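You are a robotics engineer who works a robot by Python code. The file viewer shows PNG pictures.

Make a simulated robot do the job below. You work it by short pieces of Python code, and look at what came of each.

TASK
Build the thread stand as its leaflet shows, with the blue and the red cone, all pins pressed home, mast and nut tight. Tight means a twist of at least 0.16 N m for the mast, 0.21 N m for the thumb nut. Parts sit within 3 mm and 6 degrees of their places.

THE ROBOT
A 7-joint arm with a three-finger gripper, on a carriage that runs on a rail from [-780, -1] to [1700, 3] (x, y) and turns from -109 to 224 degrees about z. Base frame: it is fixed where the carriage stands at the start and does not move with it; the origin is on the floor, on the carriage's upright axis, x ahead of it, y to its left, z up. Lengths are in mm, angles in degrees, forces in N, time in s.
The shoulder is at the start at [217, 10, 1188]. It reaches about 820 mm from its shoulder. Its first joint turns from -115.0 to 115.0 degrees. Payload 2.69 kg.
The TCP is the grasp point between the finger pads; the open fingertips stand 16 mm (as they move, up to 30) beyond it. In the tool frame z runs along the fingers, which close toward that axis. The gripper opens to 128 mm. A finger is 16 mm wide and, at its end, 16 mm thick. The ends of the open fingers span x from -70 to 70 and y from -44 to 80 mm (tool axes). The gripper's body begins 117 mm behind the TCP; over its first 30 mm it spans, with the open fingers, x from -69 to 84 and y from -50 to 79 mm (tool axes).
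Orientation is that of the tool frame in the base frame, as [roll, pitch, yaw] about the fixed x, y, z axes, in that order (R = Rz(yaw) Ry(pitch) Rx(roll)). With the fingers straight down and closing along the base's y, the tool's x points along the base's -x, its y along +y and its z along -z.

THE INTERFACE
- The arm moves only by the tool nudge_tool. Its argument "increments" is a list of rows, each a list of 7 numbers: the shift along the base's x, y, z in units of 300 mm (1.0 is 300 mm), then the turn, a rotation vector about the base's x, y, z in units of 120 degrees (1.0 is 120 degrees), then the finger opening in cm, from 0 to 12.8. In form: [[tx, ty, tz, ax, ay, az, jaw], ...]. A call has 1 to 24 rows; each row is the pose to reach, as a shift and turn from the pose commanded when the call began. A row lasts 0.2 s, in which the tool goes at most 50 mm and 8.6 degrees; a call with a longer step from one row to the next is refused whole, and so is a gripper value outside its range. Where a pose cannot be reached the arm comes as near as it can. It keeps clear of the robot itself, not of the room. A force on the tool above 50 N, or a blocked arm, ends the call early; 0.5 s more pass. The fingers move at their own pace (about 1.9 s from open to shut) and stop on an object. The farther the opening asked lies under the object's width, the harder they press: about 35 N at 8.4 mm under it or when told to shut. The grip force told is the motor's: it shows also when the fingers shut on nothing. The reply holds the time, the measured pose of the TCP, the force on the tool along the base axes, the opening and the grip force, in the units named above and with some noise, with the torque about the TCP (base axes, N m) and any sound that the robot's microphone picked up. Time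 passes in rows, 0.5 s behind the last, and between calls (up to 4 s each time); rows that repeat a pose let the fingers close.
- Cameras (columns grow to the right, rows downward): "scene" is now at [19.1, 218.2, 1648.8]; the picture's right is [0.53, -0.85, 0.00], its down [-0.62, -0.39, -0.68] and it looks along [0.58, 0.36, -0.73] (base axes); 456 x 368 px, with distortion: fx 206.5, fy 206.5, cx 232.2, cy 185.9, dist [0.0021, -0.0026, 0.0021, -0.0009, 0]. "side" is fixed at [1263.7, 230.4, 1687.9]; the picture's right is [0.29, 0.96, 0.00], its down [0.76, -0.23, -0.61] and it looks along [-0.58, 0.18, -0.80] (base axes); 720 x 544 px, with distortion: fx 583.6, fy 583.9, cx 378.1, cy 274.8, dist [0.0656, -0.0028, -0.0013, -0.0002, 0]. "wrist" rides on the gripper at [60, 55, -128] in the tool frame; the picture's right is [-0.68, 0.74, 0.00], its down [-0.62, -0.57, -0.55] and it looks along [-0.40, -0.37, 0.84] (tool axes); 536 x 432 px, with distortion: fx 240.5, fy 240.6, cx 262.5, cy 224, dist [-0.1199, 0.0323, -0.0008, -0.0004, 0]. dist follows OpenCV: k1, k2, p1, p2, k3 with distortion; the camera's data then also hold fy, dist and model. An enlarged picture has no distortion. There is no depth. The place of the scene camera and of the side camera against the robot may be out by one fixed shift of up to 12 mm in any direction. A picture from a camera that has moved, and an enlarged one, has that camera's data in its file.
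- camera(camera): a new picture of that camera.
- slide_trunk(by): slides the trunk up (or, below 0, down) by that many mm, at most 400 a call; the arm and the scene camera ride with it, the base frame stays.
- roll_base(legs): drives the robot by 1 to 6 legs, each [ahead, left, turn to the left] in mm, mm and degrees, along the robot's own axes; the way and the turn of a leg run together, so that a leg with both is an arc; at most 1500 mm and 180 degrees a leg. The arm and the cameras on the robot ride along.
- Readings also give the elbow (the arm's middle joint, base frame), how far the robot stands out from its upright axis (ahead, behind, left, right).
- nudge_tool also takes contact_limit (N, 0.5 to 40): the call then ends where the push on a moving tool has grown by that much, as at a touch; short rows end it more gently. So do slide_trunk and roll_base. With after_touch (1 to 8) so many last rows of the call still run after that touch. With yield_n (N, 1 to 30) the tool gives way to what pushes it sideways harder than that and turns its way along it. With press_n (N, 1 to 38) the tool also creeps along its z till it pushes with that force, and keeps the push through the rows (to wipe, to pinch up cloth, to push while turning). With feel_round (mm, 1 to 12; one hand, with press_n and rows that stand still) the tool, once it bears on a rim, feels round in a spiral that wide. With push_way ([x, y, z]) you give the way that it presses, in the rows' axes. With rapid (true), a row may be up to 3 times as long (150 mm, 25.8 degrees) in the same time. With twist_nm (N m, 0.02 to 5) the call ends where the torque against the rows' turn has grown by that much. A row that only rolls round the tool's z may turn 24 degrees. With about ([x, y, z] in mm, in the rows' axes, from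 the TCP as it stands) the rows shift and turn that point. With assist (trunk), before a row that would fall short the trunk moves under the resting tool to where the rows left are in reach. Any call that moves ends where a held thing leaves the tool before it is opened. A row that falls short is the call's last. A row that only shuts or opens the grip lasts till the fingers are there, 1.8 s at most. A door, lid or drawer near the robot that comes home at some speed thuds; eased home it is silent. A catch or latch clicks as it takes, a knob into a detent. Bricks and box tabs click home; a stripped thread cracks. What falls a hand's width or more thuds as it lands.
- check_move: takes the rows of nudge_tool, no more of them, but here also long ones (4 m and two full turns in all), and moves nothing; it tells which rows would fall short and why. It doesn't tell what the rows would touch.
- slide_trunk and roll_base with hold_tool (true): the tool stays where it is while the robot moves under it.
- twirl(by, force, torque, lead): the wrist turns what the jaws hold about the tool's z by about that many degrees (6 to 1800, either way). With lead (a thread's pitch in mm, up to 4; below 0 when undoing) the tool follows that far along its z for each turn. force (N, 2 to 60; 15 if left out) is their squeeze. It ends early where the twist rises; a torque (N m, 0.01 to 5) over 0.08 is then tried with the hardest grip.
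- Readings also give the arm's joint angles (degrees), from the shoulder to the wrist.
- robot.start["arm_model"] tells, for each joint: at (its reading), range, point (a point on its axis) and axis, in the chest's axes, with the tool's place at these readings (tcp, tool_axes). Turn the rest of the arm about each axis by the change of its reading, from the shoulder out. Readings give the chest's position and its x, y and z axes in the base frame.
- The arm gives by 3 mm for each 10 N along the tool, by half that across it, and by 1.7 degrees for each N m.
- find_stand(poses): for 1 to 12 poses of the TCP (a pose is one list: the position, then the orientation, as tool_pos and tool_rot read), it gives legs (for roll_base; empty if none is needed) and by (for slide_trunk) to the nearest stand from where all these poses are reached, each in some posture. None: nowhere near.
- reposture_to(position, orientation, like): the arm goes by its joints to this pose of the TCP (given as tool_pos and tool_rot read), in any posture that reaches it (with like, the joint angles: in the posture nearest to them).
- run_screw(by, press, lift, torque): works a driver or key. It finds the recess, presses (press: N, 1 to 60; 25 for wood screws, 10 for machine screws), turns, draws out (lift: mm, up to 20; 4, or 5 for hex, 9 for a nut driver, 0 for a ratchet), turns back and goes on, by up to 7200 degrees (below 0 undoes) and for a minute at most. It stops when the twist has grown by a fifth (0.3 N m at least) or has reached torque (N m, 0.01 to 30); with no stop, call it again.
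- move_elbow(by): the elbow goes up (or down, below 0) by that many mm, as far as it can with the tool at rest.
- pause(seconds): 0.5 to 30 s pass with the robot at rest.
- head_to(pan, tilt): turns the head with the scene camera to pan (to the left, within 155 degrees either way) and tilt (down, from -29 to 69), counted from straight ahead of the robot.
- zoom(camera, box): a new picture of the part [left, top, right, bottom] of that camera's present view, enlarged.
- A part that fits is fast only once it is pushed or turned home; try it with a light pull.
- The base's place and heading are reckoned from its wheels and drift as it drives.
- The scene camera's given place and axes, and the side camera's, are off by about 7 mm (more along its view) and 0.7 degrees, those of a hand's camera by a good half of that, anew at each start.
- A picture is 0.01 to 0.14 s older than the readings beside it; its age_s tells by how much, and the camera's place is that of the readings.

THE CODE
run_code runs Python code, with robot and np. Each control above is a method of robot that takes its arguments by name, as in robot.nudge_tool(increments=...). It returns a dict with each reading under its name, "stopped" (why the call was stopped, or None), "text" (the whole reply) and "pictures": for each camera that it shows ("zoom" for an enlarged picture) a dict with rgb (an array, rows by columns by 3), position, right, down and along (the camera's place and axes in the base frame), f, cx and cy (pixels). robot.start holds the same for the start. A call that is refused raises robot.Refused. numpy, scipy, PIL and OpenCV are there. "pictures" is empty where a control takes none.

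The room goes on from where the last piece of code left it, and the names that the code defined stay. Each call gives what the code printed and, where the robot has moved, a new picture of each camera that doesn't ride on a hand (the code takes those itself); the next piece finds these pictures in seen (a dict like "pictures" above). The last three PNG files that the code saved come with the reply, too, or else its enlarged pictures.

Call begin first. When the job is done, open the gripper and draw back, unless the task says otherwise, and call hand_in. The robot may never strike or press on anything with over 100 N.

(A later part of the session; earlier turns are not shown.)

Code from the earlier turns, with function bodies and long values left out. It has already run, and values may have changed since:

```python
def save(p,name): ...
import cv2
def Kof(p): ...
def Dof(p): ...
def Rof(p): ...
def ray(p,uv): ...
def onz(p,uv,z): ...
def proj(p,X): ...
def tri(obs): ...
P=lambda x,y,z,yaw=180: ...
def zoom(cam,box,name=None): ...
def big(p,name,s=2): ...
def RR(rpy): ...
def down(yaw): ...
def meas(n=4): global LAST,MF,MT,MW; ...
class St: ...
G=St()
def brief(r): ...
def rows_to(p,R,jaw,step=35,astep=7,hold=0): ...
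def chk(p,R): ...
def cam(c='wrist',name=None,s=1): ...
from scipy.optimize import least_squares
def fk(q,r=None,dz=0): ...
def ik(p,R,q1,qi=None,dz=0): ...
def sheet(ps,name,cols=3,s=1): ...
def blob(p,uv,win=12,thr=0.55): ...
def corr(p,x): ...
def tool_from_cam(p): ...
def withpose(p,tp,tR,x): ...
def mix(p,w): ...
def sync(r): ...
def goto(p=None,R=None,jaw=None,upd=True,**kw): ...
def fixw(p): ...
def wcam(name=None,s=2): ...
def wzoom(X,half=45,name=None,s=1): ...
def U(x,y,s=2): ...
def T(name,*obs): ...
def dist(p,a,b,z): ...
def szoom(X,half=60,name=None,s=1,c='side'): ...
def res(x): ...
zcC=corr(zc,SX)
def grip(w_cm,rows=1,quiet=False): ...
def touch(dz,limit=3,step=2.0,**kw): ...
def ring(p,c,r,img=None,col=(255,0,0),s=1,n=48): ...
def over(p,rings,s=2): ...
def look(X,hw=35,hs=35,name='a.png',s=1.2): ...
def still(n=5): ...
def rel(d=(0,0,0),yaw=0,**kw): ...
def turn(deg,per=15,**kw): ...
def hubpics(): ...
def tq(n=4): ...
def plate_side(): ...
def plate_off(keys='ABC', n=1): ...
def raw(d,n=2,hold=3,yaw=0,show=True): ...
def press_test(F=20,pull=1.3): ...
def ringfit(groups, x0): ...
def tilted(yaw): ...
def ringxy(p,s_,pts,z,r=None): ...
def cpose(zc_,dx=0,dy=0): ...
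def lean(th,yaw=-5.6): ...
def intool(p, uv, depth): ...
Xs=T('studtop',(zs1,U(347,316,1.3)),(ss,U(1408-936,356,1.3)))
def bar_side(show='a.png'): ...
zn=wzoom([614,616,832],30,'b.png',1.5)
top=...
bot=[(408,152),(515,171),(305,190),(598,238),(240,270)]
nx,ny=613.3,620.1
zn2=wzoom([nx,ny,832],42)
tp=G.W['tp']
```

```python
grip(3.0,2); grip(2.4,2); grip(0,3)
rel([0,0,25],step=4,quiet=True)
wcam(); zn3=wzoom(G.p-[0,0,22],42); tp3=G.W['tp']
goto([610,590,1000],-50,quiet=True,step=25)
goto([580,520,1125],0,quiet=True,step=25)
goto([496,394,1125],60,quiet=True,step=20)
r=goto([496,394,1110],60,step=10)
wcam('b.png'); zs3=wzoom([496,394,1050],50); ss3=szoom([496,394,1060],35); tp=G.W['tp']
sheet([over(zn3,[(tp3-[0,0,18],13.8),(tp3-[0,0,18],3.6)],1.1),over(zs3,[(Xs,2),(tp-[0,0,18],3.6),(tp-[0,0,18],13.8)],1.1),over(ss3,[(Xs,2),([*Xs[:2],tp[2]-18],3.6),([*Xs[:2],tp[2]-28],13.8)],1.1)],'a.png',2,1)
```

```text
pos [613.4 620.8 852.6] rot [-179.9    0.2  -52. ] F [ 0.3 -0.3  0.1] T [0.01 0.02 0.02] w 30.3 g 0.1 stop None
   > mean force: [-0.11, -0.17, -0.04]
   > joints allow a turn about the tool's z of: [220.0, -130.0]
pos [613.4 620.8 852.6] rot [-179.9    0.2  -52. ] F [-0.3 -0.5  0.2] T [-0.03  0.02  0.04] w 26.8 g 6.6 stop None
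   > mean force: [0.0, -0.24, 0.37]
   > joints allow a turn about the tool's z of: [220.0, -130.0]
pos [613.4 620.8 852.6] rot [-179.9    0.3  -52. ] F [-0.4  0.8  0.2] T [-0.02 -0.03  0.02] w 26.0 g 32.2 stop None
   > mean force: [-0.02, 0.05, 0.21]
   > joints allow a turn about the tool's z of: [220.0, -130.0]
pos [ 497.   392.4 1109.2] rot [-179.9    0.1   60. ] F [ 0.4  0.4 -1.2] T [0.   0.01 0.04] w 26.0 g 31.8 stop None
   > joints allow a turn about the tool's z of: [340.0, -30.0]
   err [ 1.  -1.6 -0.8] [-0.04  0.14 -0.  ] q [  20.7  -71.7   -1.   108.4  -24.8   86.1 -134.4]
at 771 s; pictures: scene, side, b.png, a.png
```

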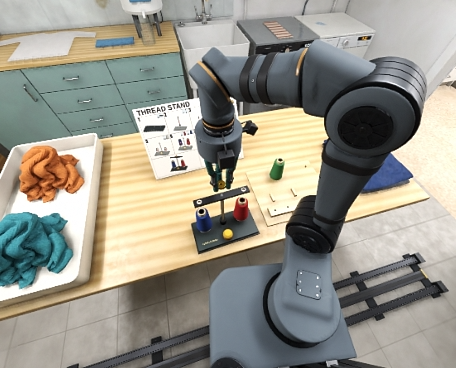

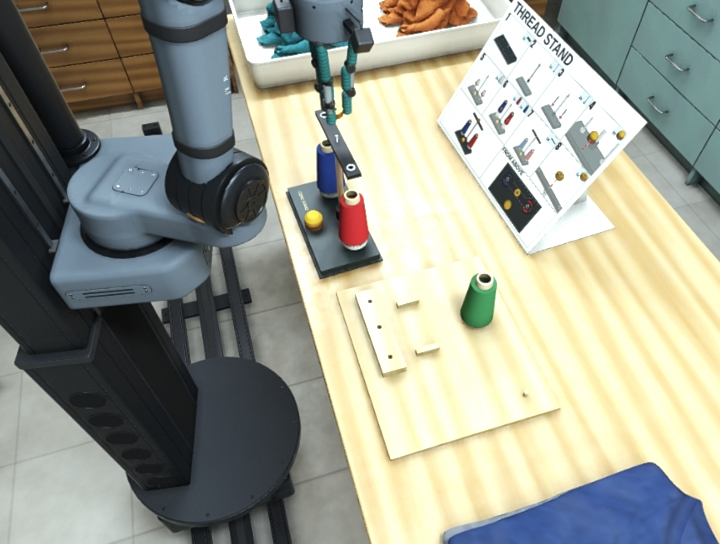

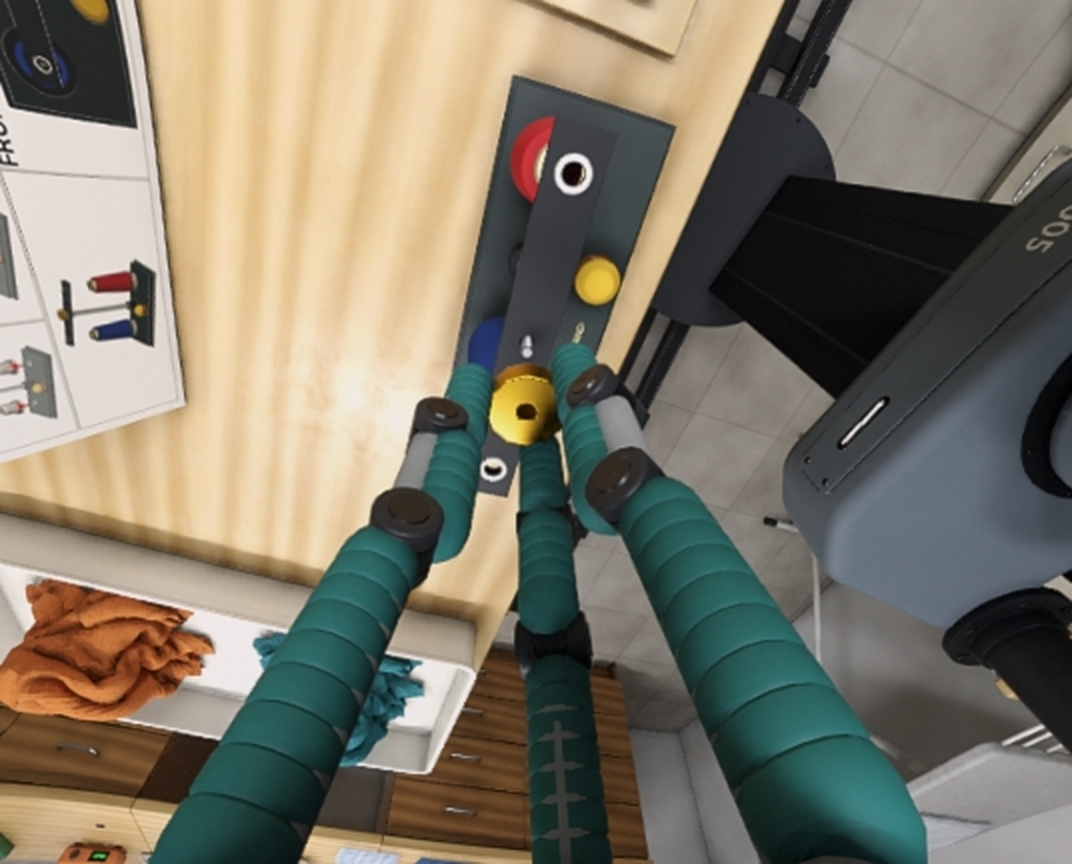

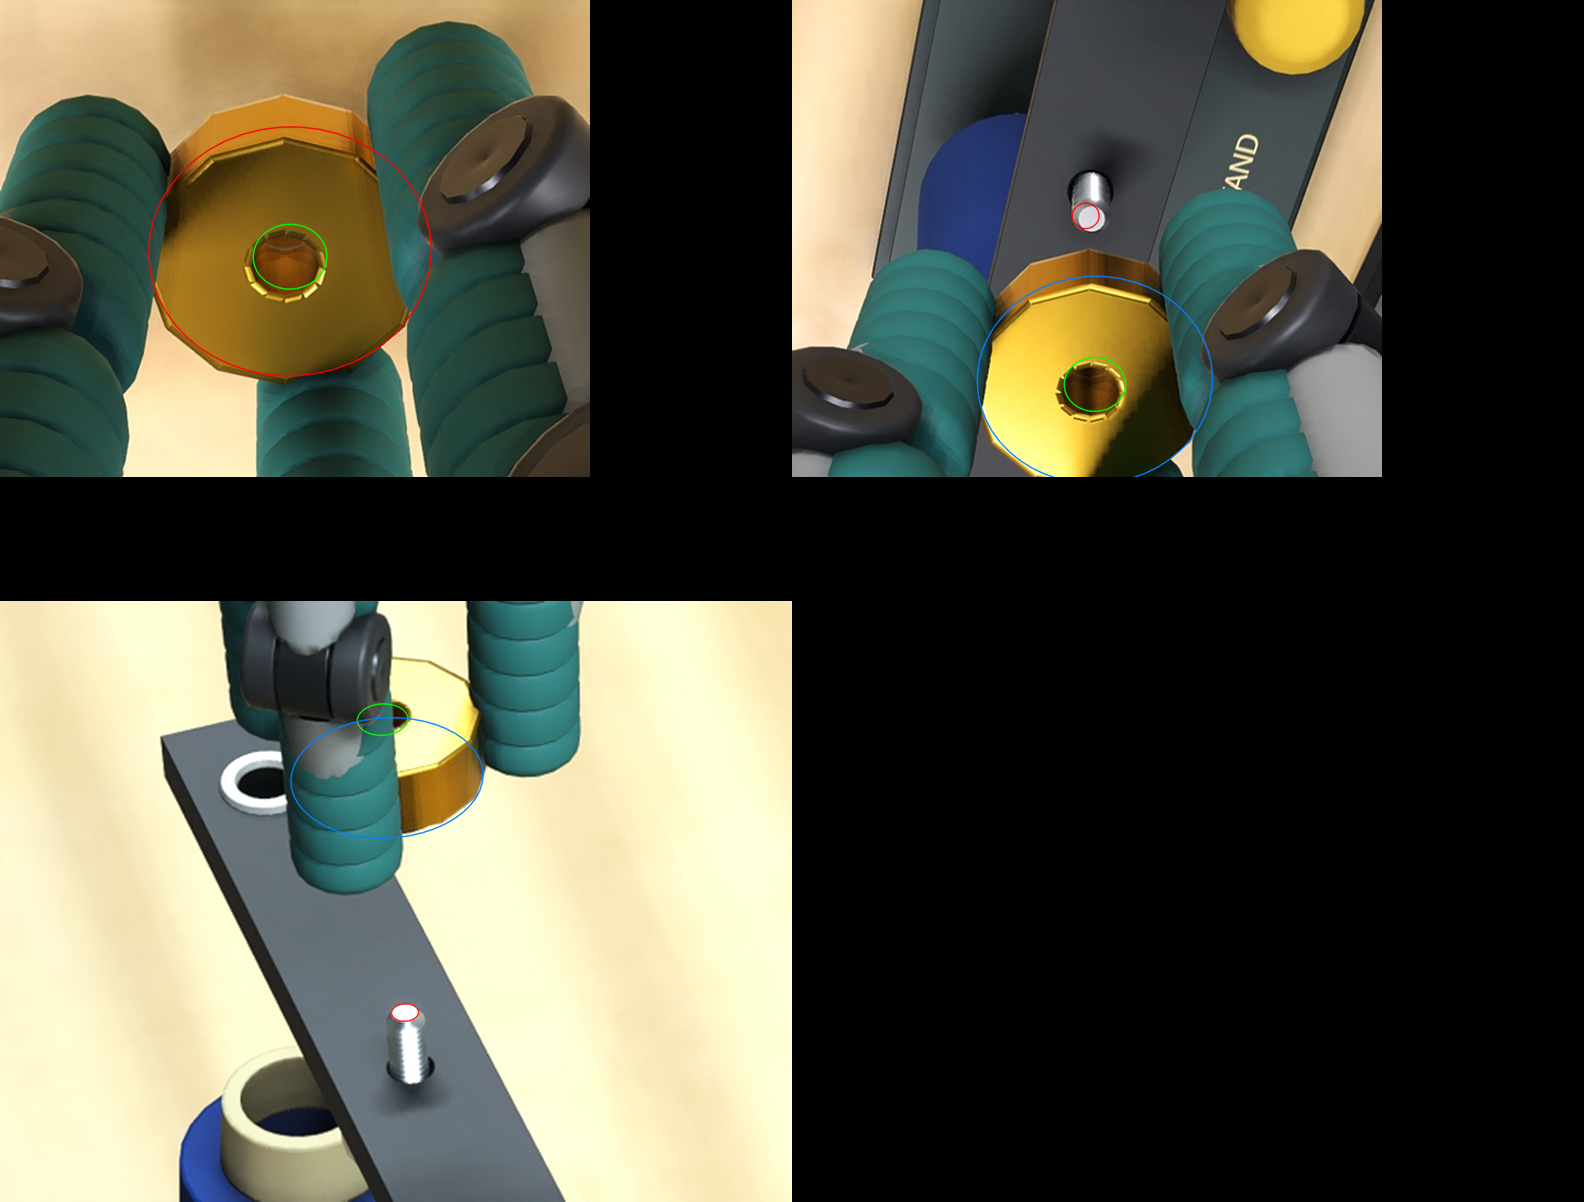

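```python
st=onz(zs3,U(1089-792,218,1.1),1039.5); nt=onz(zs3,U(1091-792,391,1.1),tp[2]-17); print(st,nt,tp)
d=(st-nt)[:2]; print(d)
rel([d[0],d[1],-30],step=6,quiet=True,contact_limit=3)
r=touch(-17,3,0.75); still(3)
za,sa=look([496,394,1040],45,25)
```

```text
[ 495.63  393.38 1039.5 ] [ 495.67  393.68 1092.91] [ 496.13  393.4  1109.91]
[-0.03 -0.31]
pos [ 497.5  394.5 1065.3] rot [-179.9    0.1   60. ] F [ 0.2 -0.2 -1.4] T [-0.04 -0.01  0.01] w 26.0 g 31.7 stop stopped in row 21: the force on the tool changed by as much as was asked; the commanded pose now lies on the row's line, as far along as the tool got
   > joints allow a turn about the tool's z of: [330.0, -40.0]
   > stopped in row 21: the force on the tool changed by as much as was asked; the commanded pose now lies on the row's line, as far along as the tool got
pos [ 497.5  394.5 1065.3] rot [-179.9    0.1   60. ] F [ 0.7 -0.6  1.1] T [-0.04 -0.02 -0.01] w 26.0 g 31.8 stop None
   > mean force: [-0.01, -0.22, 0.0]
   > joints allow a turn about the tool's z of: [330.0, -40.0]
at 778 s; pictures: scene, side, a.png
```

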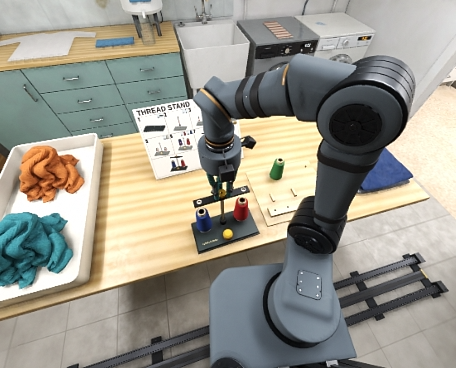

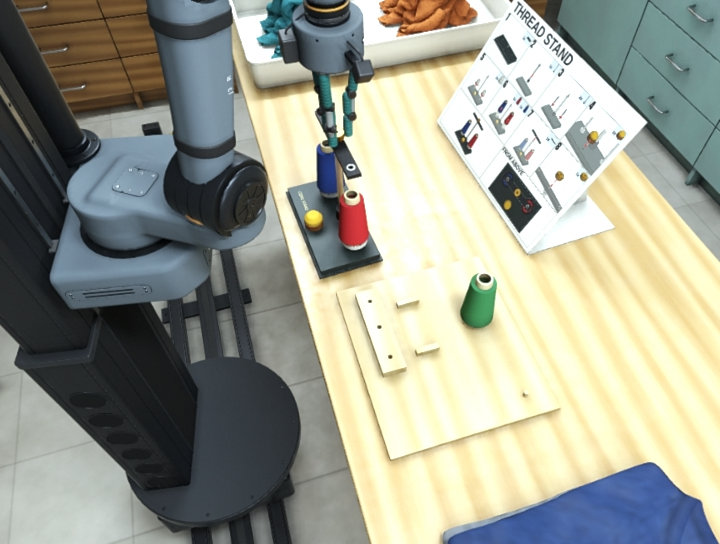

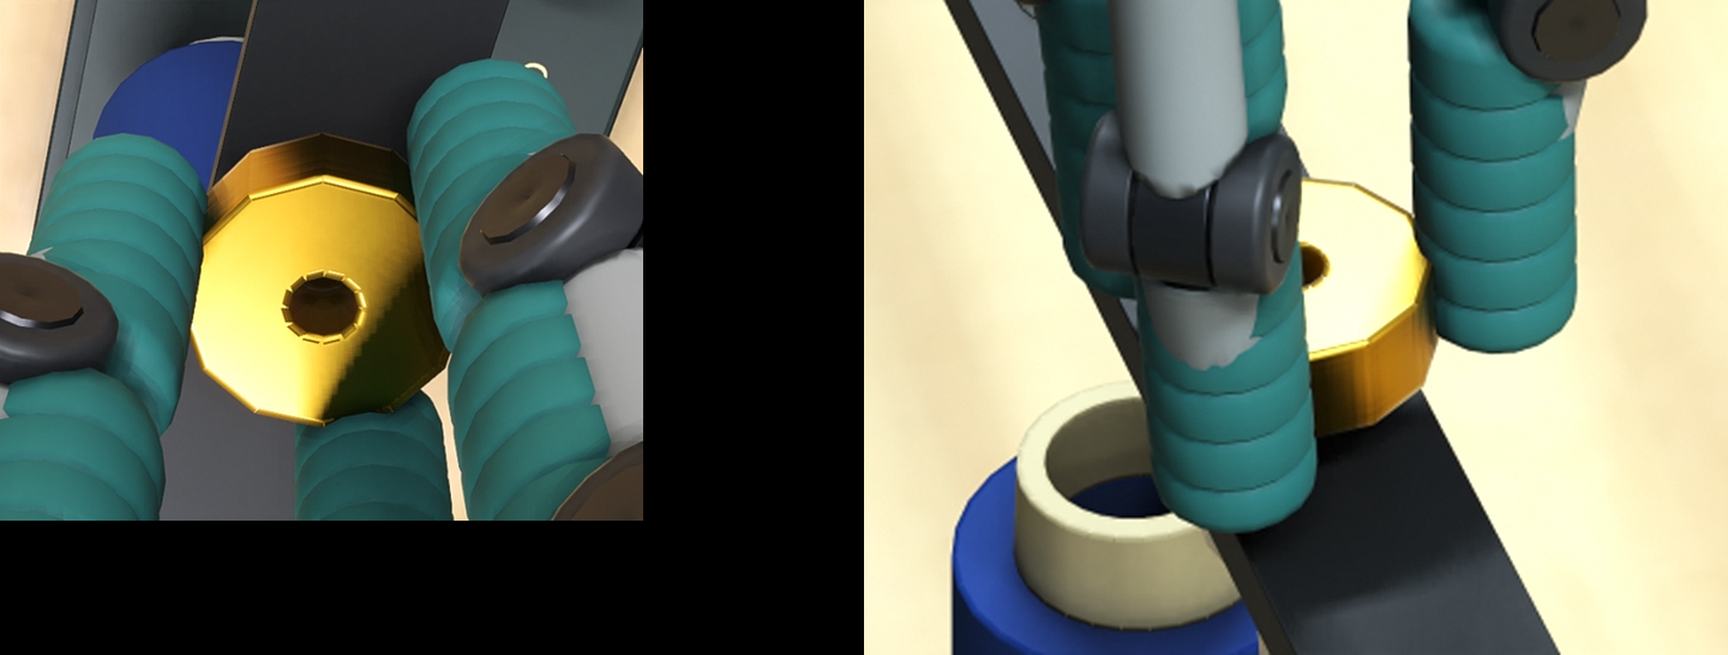

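```python
def nutpic(): return szoom([496,394,1040],22)
n0=nutpic()
r=turn(-120,press_n=3,twist_nm=0.12)
n1=nutpic()
if not r['stopped']: r=turn(-150,press_n=3,twist_nm=0.12)
n2=nutpic()
raw([0,0,1.1]); raw([0,0,1.2]); n3=nutpic(); raw([0,0,-1.2])
sheet([n0,n1,n2,n3],'a.png',2,1); bar_side('b.png')
```

```text
pos [ 496.8  394.2 1064.2] rot [180.    0.3 -60. ] F [-1.7  1.1  0.1] T [-0.04  0.04  0.  ] w 26.0 g 31.7 stop None
   > joints allow a turn about the tool's z of: [210.0, -160.0]
   q [ 13.7 -63.4  -2.5 121.4 -19.9  71.5 -10.5]
pos [ 496.9  394.3 1063.5] rot [179.7   0.1 150. ] F [0.  2.4 0.1] T [-0.02  0.01  0.05] w 26.0 g 32.0 stop None
   > joints allow a turn about the tool's z of: [60.0, -310.0]
   q [ -5.8 -35.3 -10.1 129.1 -20.1  71.7 131. ]
  raw [0.  0.  1.1] cmd z 1064.6 pos [496.9, 394.3, 1063.5] F [0.25, 2.48, 0.64] T [-0.04, -0.01, 0.05]  []
  raw [0.  0.  1.2] cmd z 1065.8 pos [496.9, 394.3, 1063.5] F [-0.02, 2.83, -1.82] T [0.01, 0.05, 0.03]  []
  raw [ 0.   0.  -1.2] cmd z 1064.6 pos [496.9, 394.3, 1063.5] F [0.52, 3.09, -2.55] T [-0.01, 0.01, 0.0]  []
[None, array([ 567.07,  398.8 , 1029.5 ])]
at 786 s; pictures: scene, side, a.png, b.png
```

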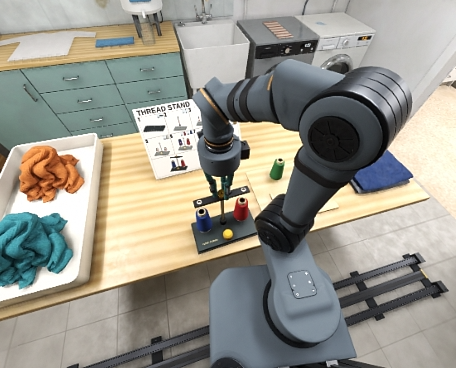

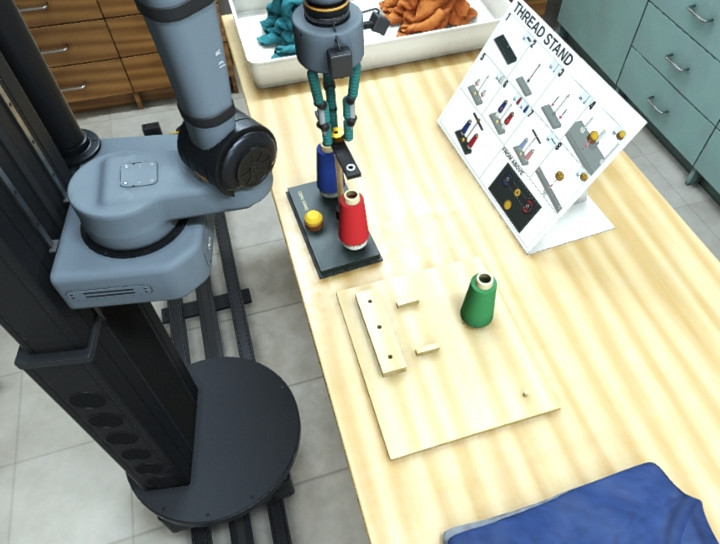

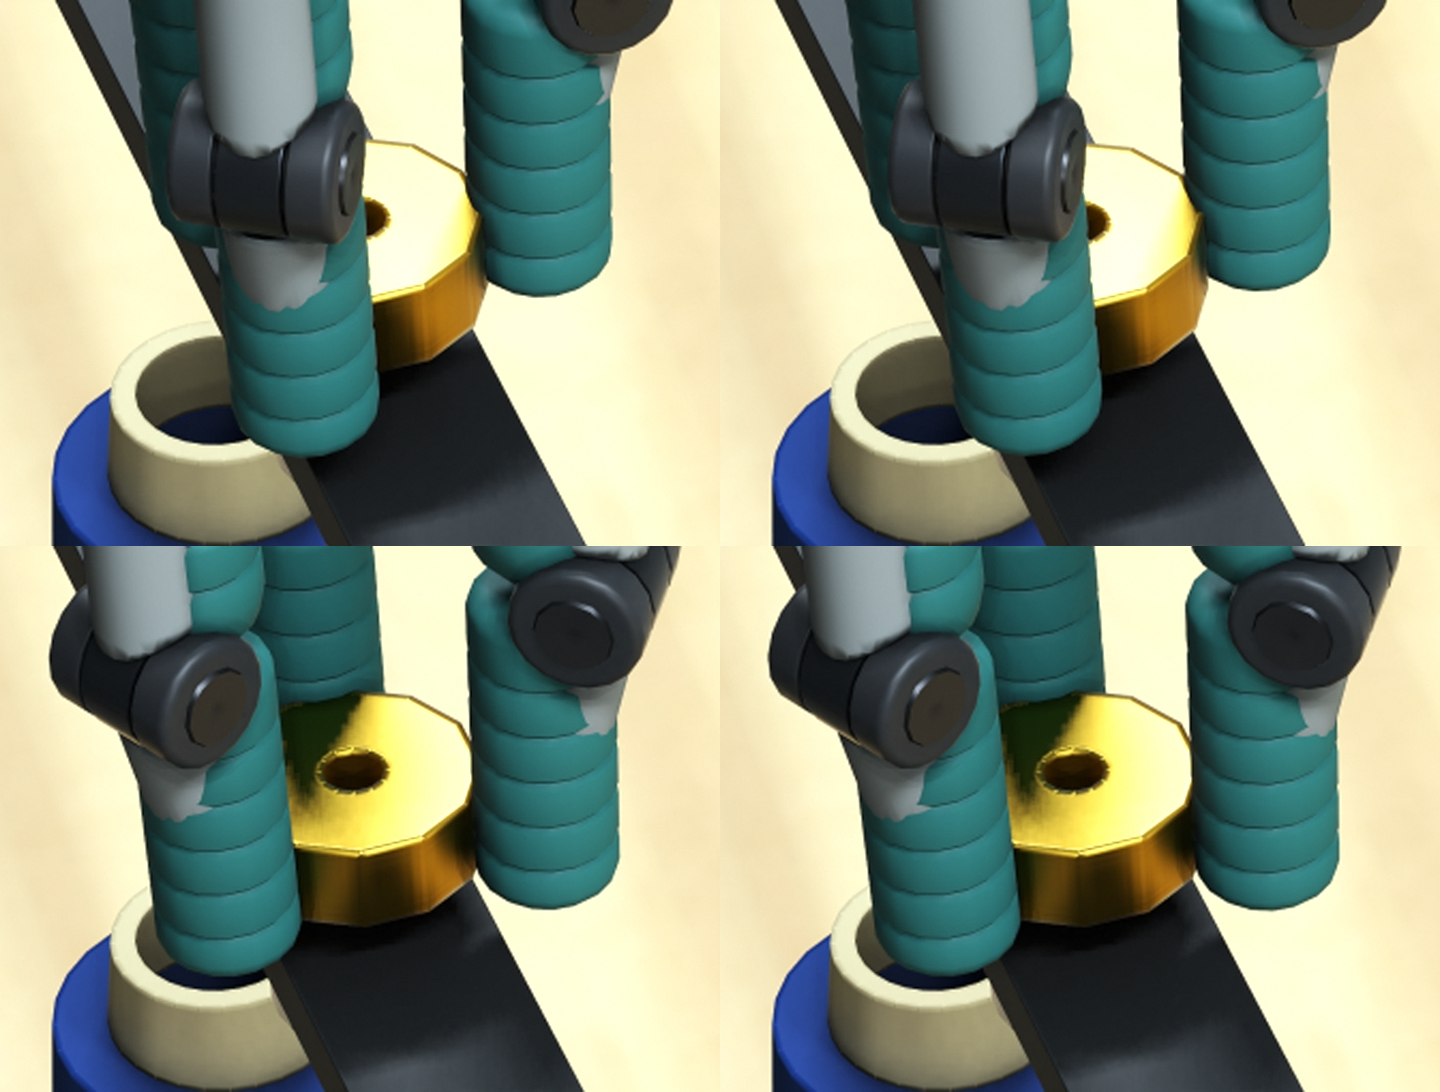

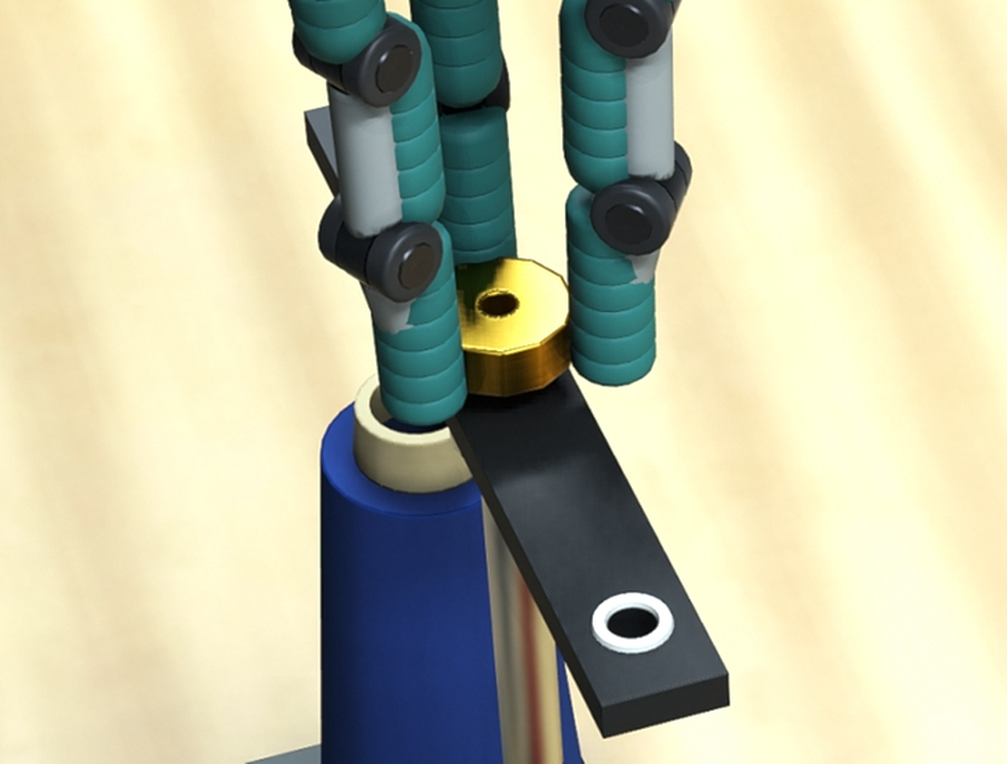

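```python
raw([0.1,0.5,-0.6])
NX,NY=G.p[:2]
def stroke(deg=240,per=10,tw=0.07):
    z=G.last['tool_pos'][2]
    grip(3.6,2,quiet=True)
    y0=G.R.as_euler('xyz',degrees=True)[2]
    r=turn(deg,per=20)
    goto([NX,NY,z+0.3],G.R,quiet=True,upd=False)
    grip(2.1,3,quiet=True); still(3)
    r=turn(-deg,per=per,press_n=2,twist_nm=tw)
    return r
r=stroke(240)
n4=nutpic(); bar_side('b.png'); sheet([n3,n4],'a.png',2,1)
```

```text
raw [ 0.1  0.5 -0.6] cmd z 1064.0 pos [496.9, 394.3, 1063.5] F [0.97, 2.93, 0.93] T [-0.06, 0.0, 0.01]  []
pos [ 496.1  393.8 1063.4] rot [-179.8    0.    30.2] F [ 0.  -0.4 -0.2] T [-0.01 -0.02 -0.02] w 35.8 g 0.0 stop None
   > joints allow a turn about the tool's z of: [300.0, -70.0]
   q [ 17.8 -68.4  -0.4 119.2 -19.8  71.7 -99.8]
pos [ 496.   393.8 1064.2] rot [-179.7    0.    30. ] F [1.4 0.6 0.4] T [-0.06 -0.02  0.05] w 26.8 g 18.2 stop None
   > mean force: [0.82, 0.95, -0.09]
   > joints allow a turn about the tool's z of: [300.0, -70.0]
pos [ 497.7  393.3 1063.9] rot [180.   -0.4 150. ] F [-4.3  0.6  1.9] T [-0.01 -0.02  0.05] w 26.8 g 18.6 stop None
   > joints allow a turn about the tool's z of: [60.0, -310.0]
   q [-11.6 -25.  -11.9 131.1 -19.5  71.2 126.5]
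[None, array([ 567.43,  398.97, 1029.5 ])]
at 798 s; pictures: scene, side, b.png, a.png
```

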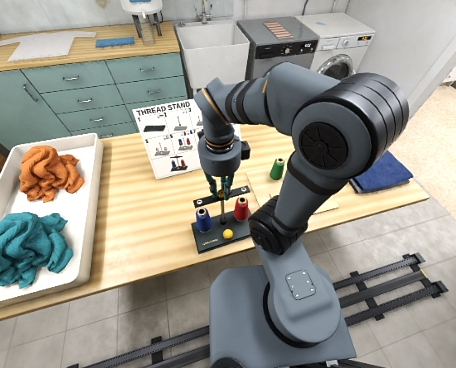

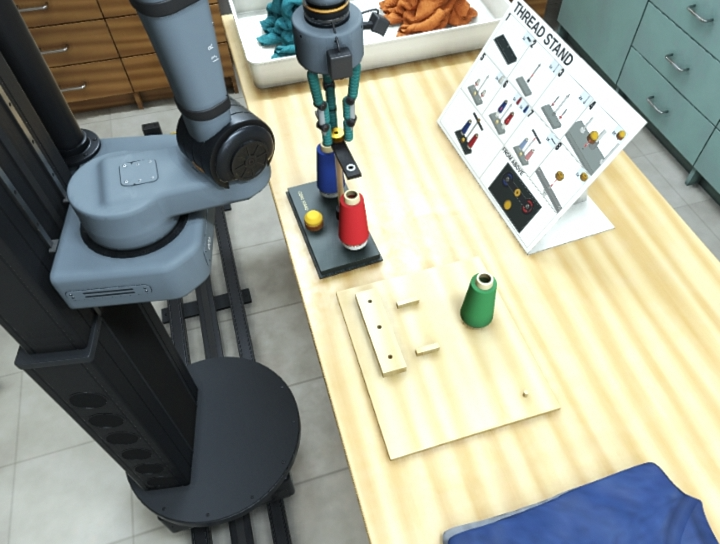

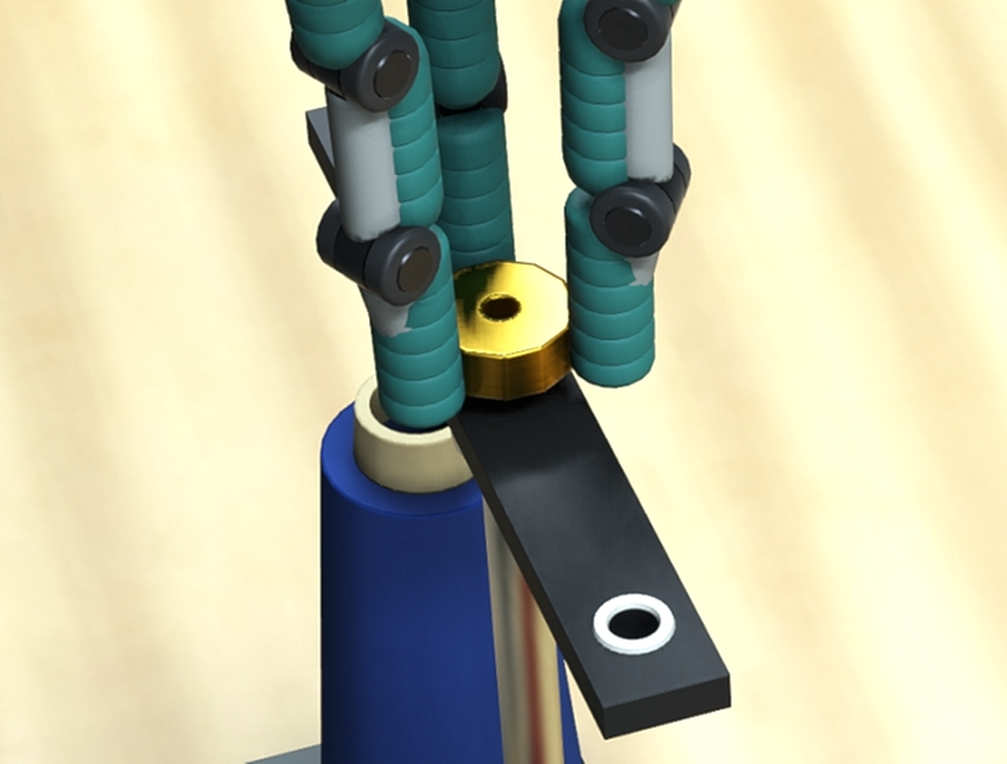

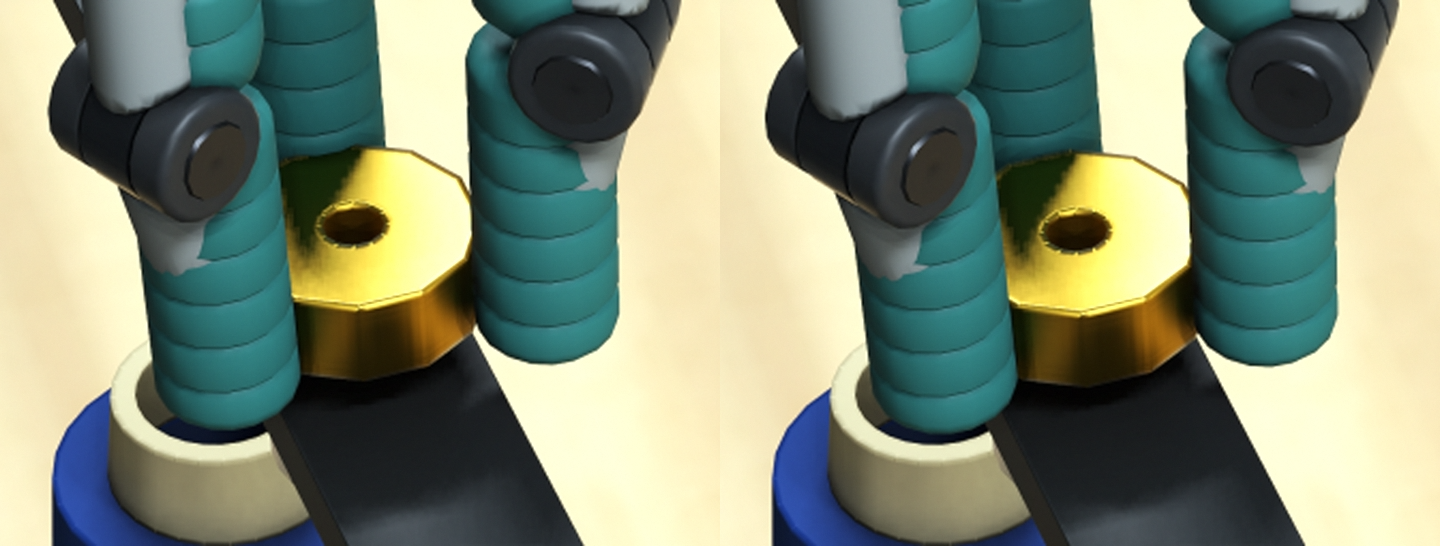

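```python
def stroke(y1=30,deg=150,per=7.5,tw=0.07):
    z=G.last['tool_pos'][2]
    grip(3.6,2,quiet=True)
    y0=G.R.as_euler('xyz',degrees=True)[2]; back=(y1-y0)%360
    n=int(np.ceil(back/20)); r=robot.nudge_tool(increments=[[0,0,0,0,0,float(back*(i+1)/n/120),G.jaw] for i in range(n)]); G.last=r
    G.R=RR(r['tool_rot']); G.p[2]=r['tool_pos'][2]
    goto([NX,NY,max(z,1061.5)],y1,quiet=True,upd=False)
    grip(2.1,3,quiet=True); r=raw([0,0,0],n=1)
    r=turn(-deg,per=per,press_n=2,twist_nm=tw)
    return r
NX,NY=NX+0.1,NY+0.2
for i in range(4):
    r=stroke()
    p=nutpic(); bar_side(None)
    if r['stopped']: break
sheet([n4,p],'a.png',2,1)
```

```text
raw [0. 0. 0.] cmd z 1063.9 pos [496.0, 393.4, 1062.2] F [-3.17, -1.16, -0.26] T [0.02, 0.02, -0.01]  []
pos [ 497.7  394.7 1062.9] rot [-179.9    0.  -120. ] F [-0.5  0.   0.3] T [-0.02 -0.01 -0.04] w 26.6 g 19.8 stop None
   > joints allow a turn about the tool's z of: [150.0, -220.0]
   q [ -1.3 -41.9  -8.5 128.1 -19.6  70.9  43.4]
[None, array([ 567.19,  399.05, 1029.5 ])]
  raw [0. 0. 0.] cmd z 1062.9 pos [496.3, 394.2, 1063.7] F [-1.1, -2.57, 0.11] T [-0.03, 0.04, -0.01]  []
pos [ 496.6  393.4 1062.3] rot [ 179.7    0.1 -120.3] F [-2.9 -1.   3. ] T [-0.05 -0.02  0.03] w 25.8 g 19.7 stop None
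   > joints allow a turn about the tool's z of: [150.0, -220.0]
   q [ -3.4 -38.8  -9.3 129.  -19.5  70.6  42.8]
[None, array([ 567.43,  399.08, 1029.5 ])]
  raw [0. 0. 0.] cmd z 1062.3 pos [496.1, 393.4, 1062.6] F [-0.33, 0.17, -0.02] T [-0.01, 0.0, 0.03]  []
pos [ 496.8  393.  1063.3] rot [-180.    -0.1 -120.4] F [-2.5 -1.5  2.9] T [-0.02  0.01  0.03] w 27.1 g 19.8 stop None
   > joints allow a turn about the tool's z of: [150.0, -220.0]
   q [ -4.6 -36.7  -9.6 129.3 -19.6  70.9  41.7]
[None, array([ 567.32,  399.22, 1029.5 ])]
  raw [0. 0. 0.] cmd z 1063.3 pos [495.5, 393.7, 1062.3] F [-2.65, 0.55, -0.03] T [-0.09, 0.11, -0.02]  []
pos [ 496.5  395.1 1062.8] rot [-179.8    0.3 -120.2] F [0.5 0.3 0.5] T [-0.02  0.01  0.03] w 26.7 g 20.1 stop None
   > joints allow a turn about the tool's z of: [160.0, -220.0]
   q [ -6.1 -34.6 -10.2 129.6 -20.   71.2  41.1]
[None, array([ 566.91,  399.06, 1029.5 ])]
at 840 s; pictures: scene, side, a.png
```

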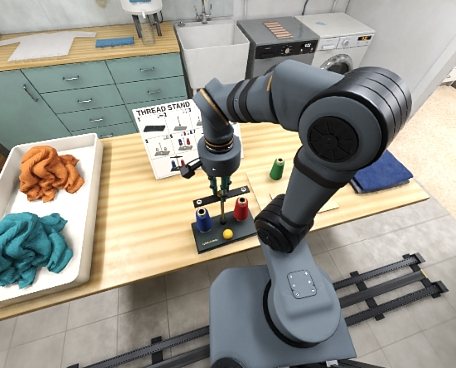

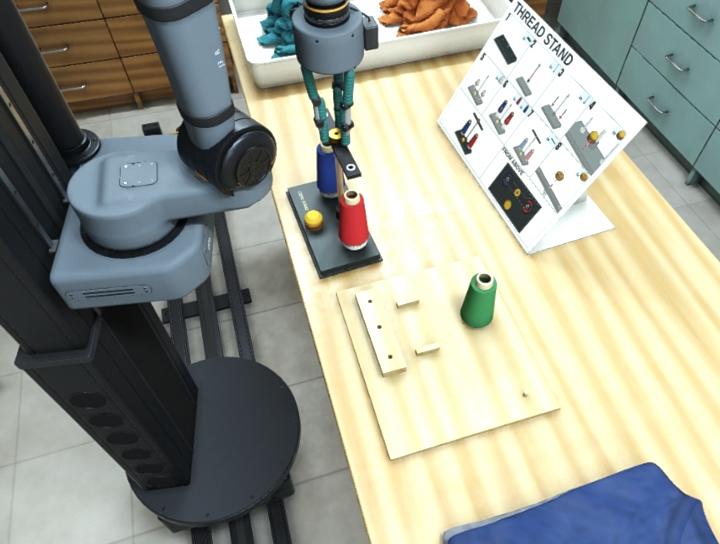

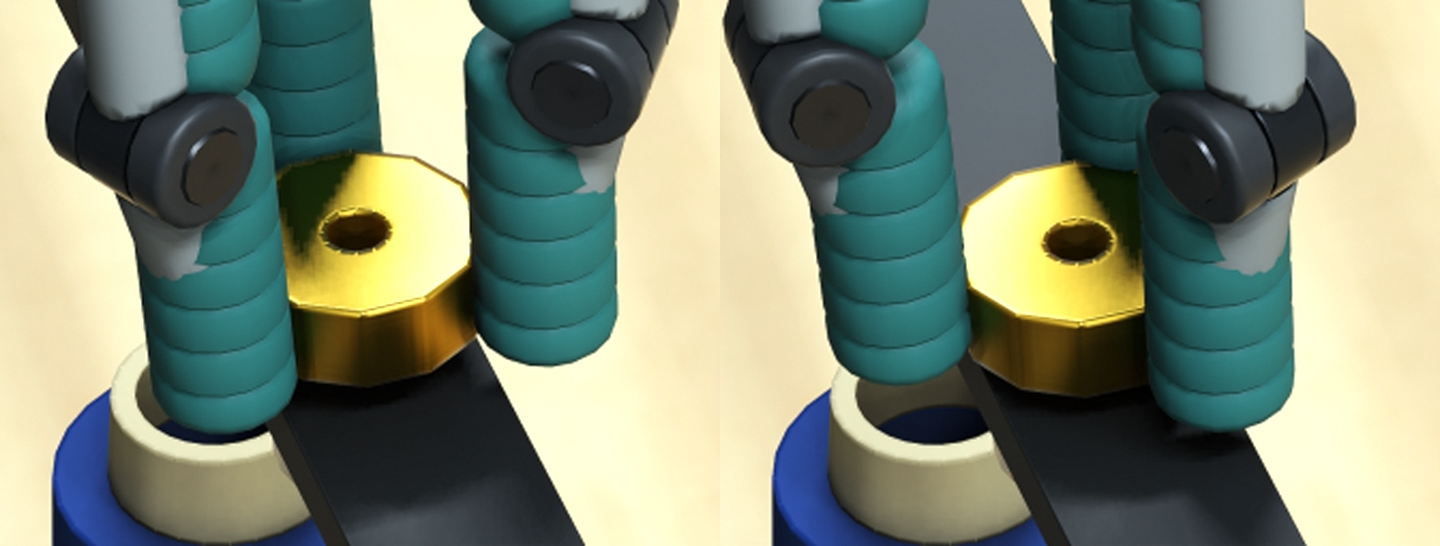

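```python
NX-=0.3
n5=p
for i in range(4):
    r=stroke()
    p=nutpic(); bar_side(None)
    if r['stopped']: break
sheet([n5,p],'a.png',2,1); bar_side('b.png')
```

```text
raw [0. 0. 0.] cmd z 1062.8 pos [496.5, 394.8, 1062.6] F [-0.98, -2.41, 0.1] T [-0.04, 0.0, 0.01]  []
pos [ 495.7  392.3 1062.1] rot [ 179.6   -0.2 -120.3] F [-2.5  0.8  3.2] T [-0.06 -0.06  0.04] w 26.4 g 20.0 stop None
   > joints allow a turn about the tool's z of: [160.0, -220.0]
   q [ -6.6 -33.3 -10.4 130.  -19.2  70.7  40.1]
[None, array([ 567.3 ,  399.18, 1029.5 ])]
  raw [0. 0. 0.] cmd z 1062.1 pos [495.3, 394.5, 1061.9] F [-0.13, 0.18, 0.16] T [-0.02, -0.04, -0.01]  []
pos [ 497.2  394.3 1061.7] rot [ 179.9    0.2 -110.8] F [-1.3 -0.5 -0.8] T [ 0.02  0.01 -0.07] w 26.7 g 19.5 stop stopped in row 20: the torque grew by the amount asked; the commanded pose is now the measured one
   > joints allow a turn about the tool's z of: [170.0, -210.0]
   > stopped in row 20: the torque grew by the amount asked; the commanded pose is now the measured one
   q [ -6.3 -34.3 -10.2 130.  -19.7  70.7  31.6]
[None, array([ 567.21,  398.45, 1029.5 ])]
[None, array([ 567.21,  398.45, 1029.5 ])]
at 861 s; pictures: scene, side, a.png, b.png
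```

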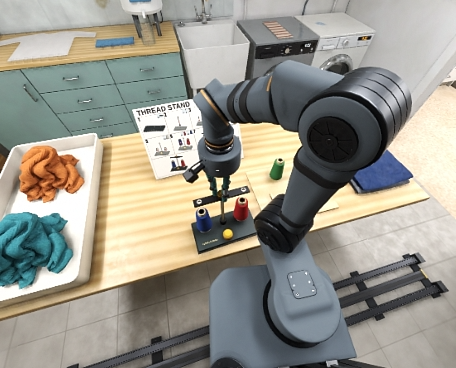

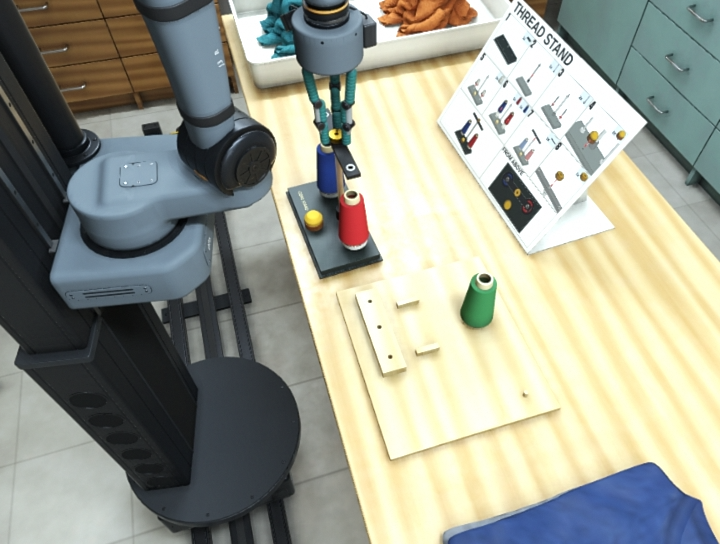

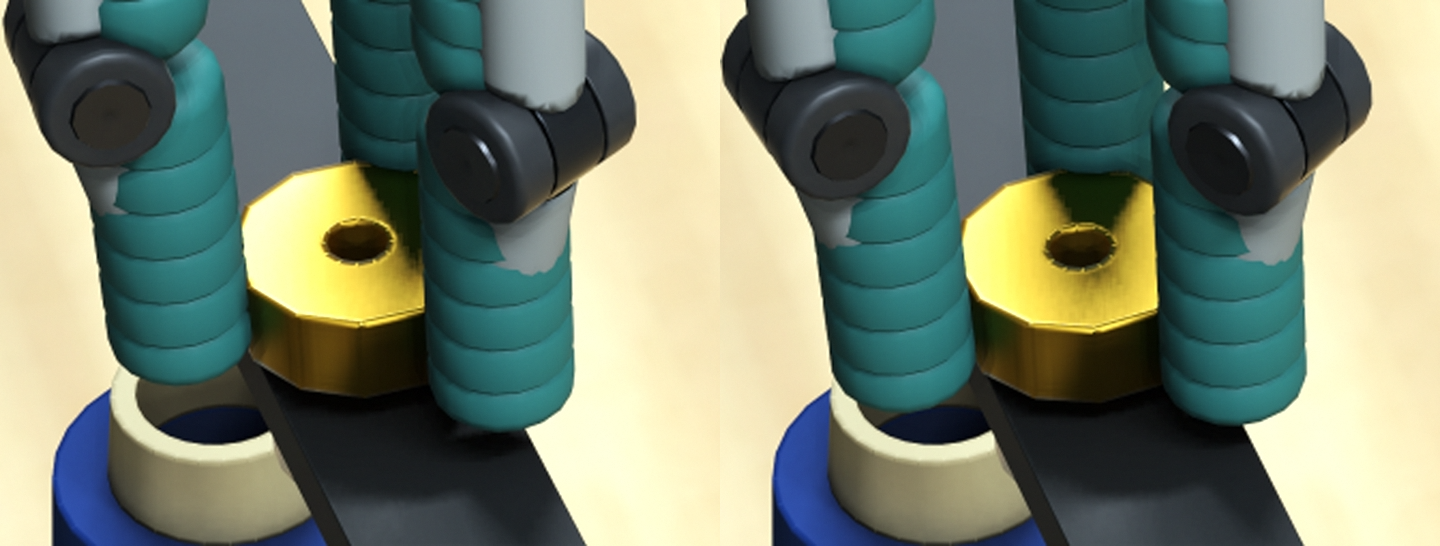

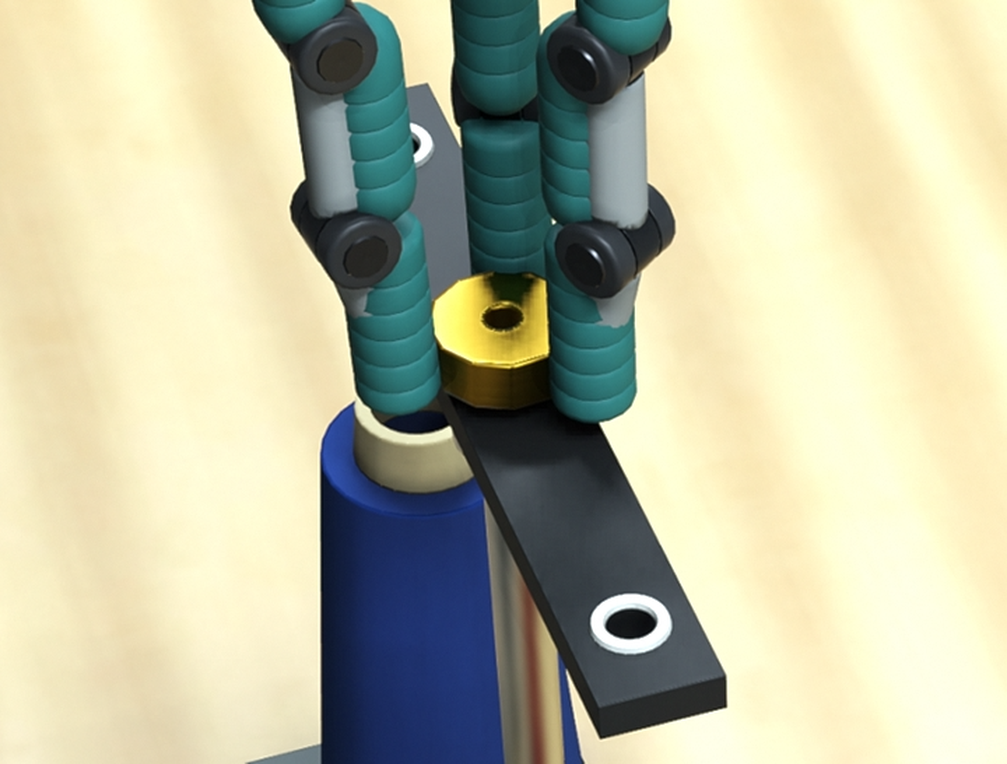

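```python
sync(G.last); G.R=down(G.last['tool_rot'][2])
grip(0,3)
print(tq()[0])
for i in range(8):
    r=raw([0,0,0],n=2,yaw=-2.5,show=False)
    t,rr=tq(4); print(i,rr['tool_rot'],t,rr['mean force'],[l for l in r['text'].split('\n') if 'heard' in l]); bar_side(None)
    if t[2]>0.235: break
```

```text
pos [ 497.1  394.4 1061.7] rot [ 179.9    0.1 -110.8] F [-0.4 -2.2  0.6] T [-0.08  0.02  0.02] w 26.7 g 33.9 stop None
   > mean force: [-0.57, -1.59, 0.39]
   > joints allow a turn about the tool's z of: [170.0, -210.0]
[-0.01 -0.01  0.01]
0 [-179.9, 0.4, -112.7] [ 0.02 -0.01  0.04] [-0.33, -0.71, -0.48] []
[None, array([ 567.21,  398.14, 1029.5 ])]
1 [-179.9, 0.3, -115.4] [ 0.03 -0.01  0.04] [-0.28, -0.44, 0.23] []
[None, array([ 567.21,  397.86, 1029.5 ])]
2 [-179.8, 0.3, -117.7] [0.02 0.01 0.02] [0.05, -0.18, 0.09] []
[None, array([ 567.2 ,  397.34, 1029.5 ])]
3 [-180.0, 0.4, -120.3] [-0.03  0.    0.04] [-0.61, -2.39, 0.23] []
[None, array([ 567.27,  397.16, 1029.5 ])]
4 [-180.0, 0.4, -122.7] [ 0.   -0.01  0.04] [0.09, -0.51, 0.08] []
[None, array([ 567.26,  396.65, 1029.5 ])]
5 [-179.8, 0.4, -125.3] [ 0.02 -0.01  0.03] [0.22, -0.25, -0.18] []
[None, array([ 567.31,  396.3 , 1029.5 ])]
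6 [-179.8, 0.3, -127.7] [-0.06 -0.01  0.04] [-0.4, -2.19, 0.58] []
[None, array([ 567.31,  396.05, 1029.5 ])]
7 [-179.8, 0.3, -130.2] [0.   0.02 0.04] [-0.73, -3.2, -0.24] []
[None, array([ 567.34,  395.55, 1029.5 ])]
at 888 s; pictures: scene, side, 927_zoom.png, 933_zoom.png, 939_zoom.png
```

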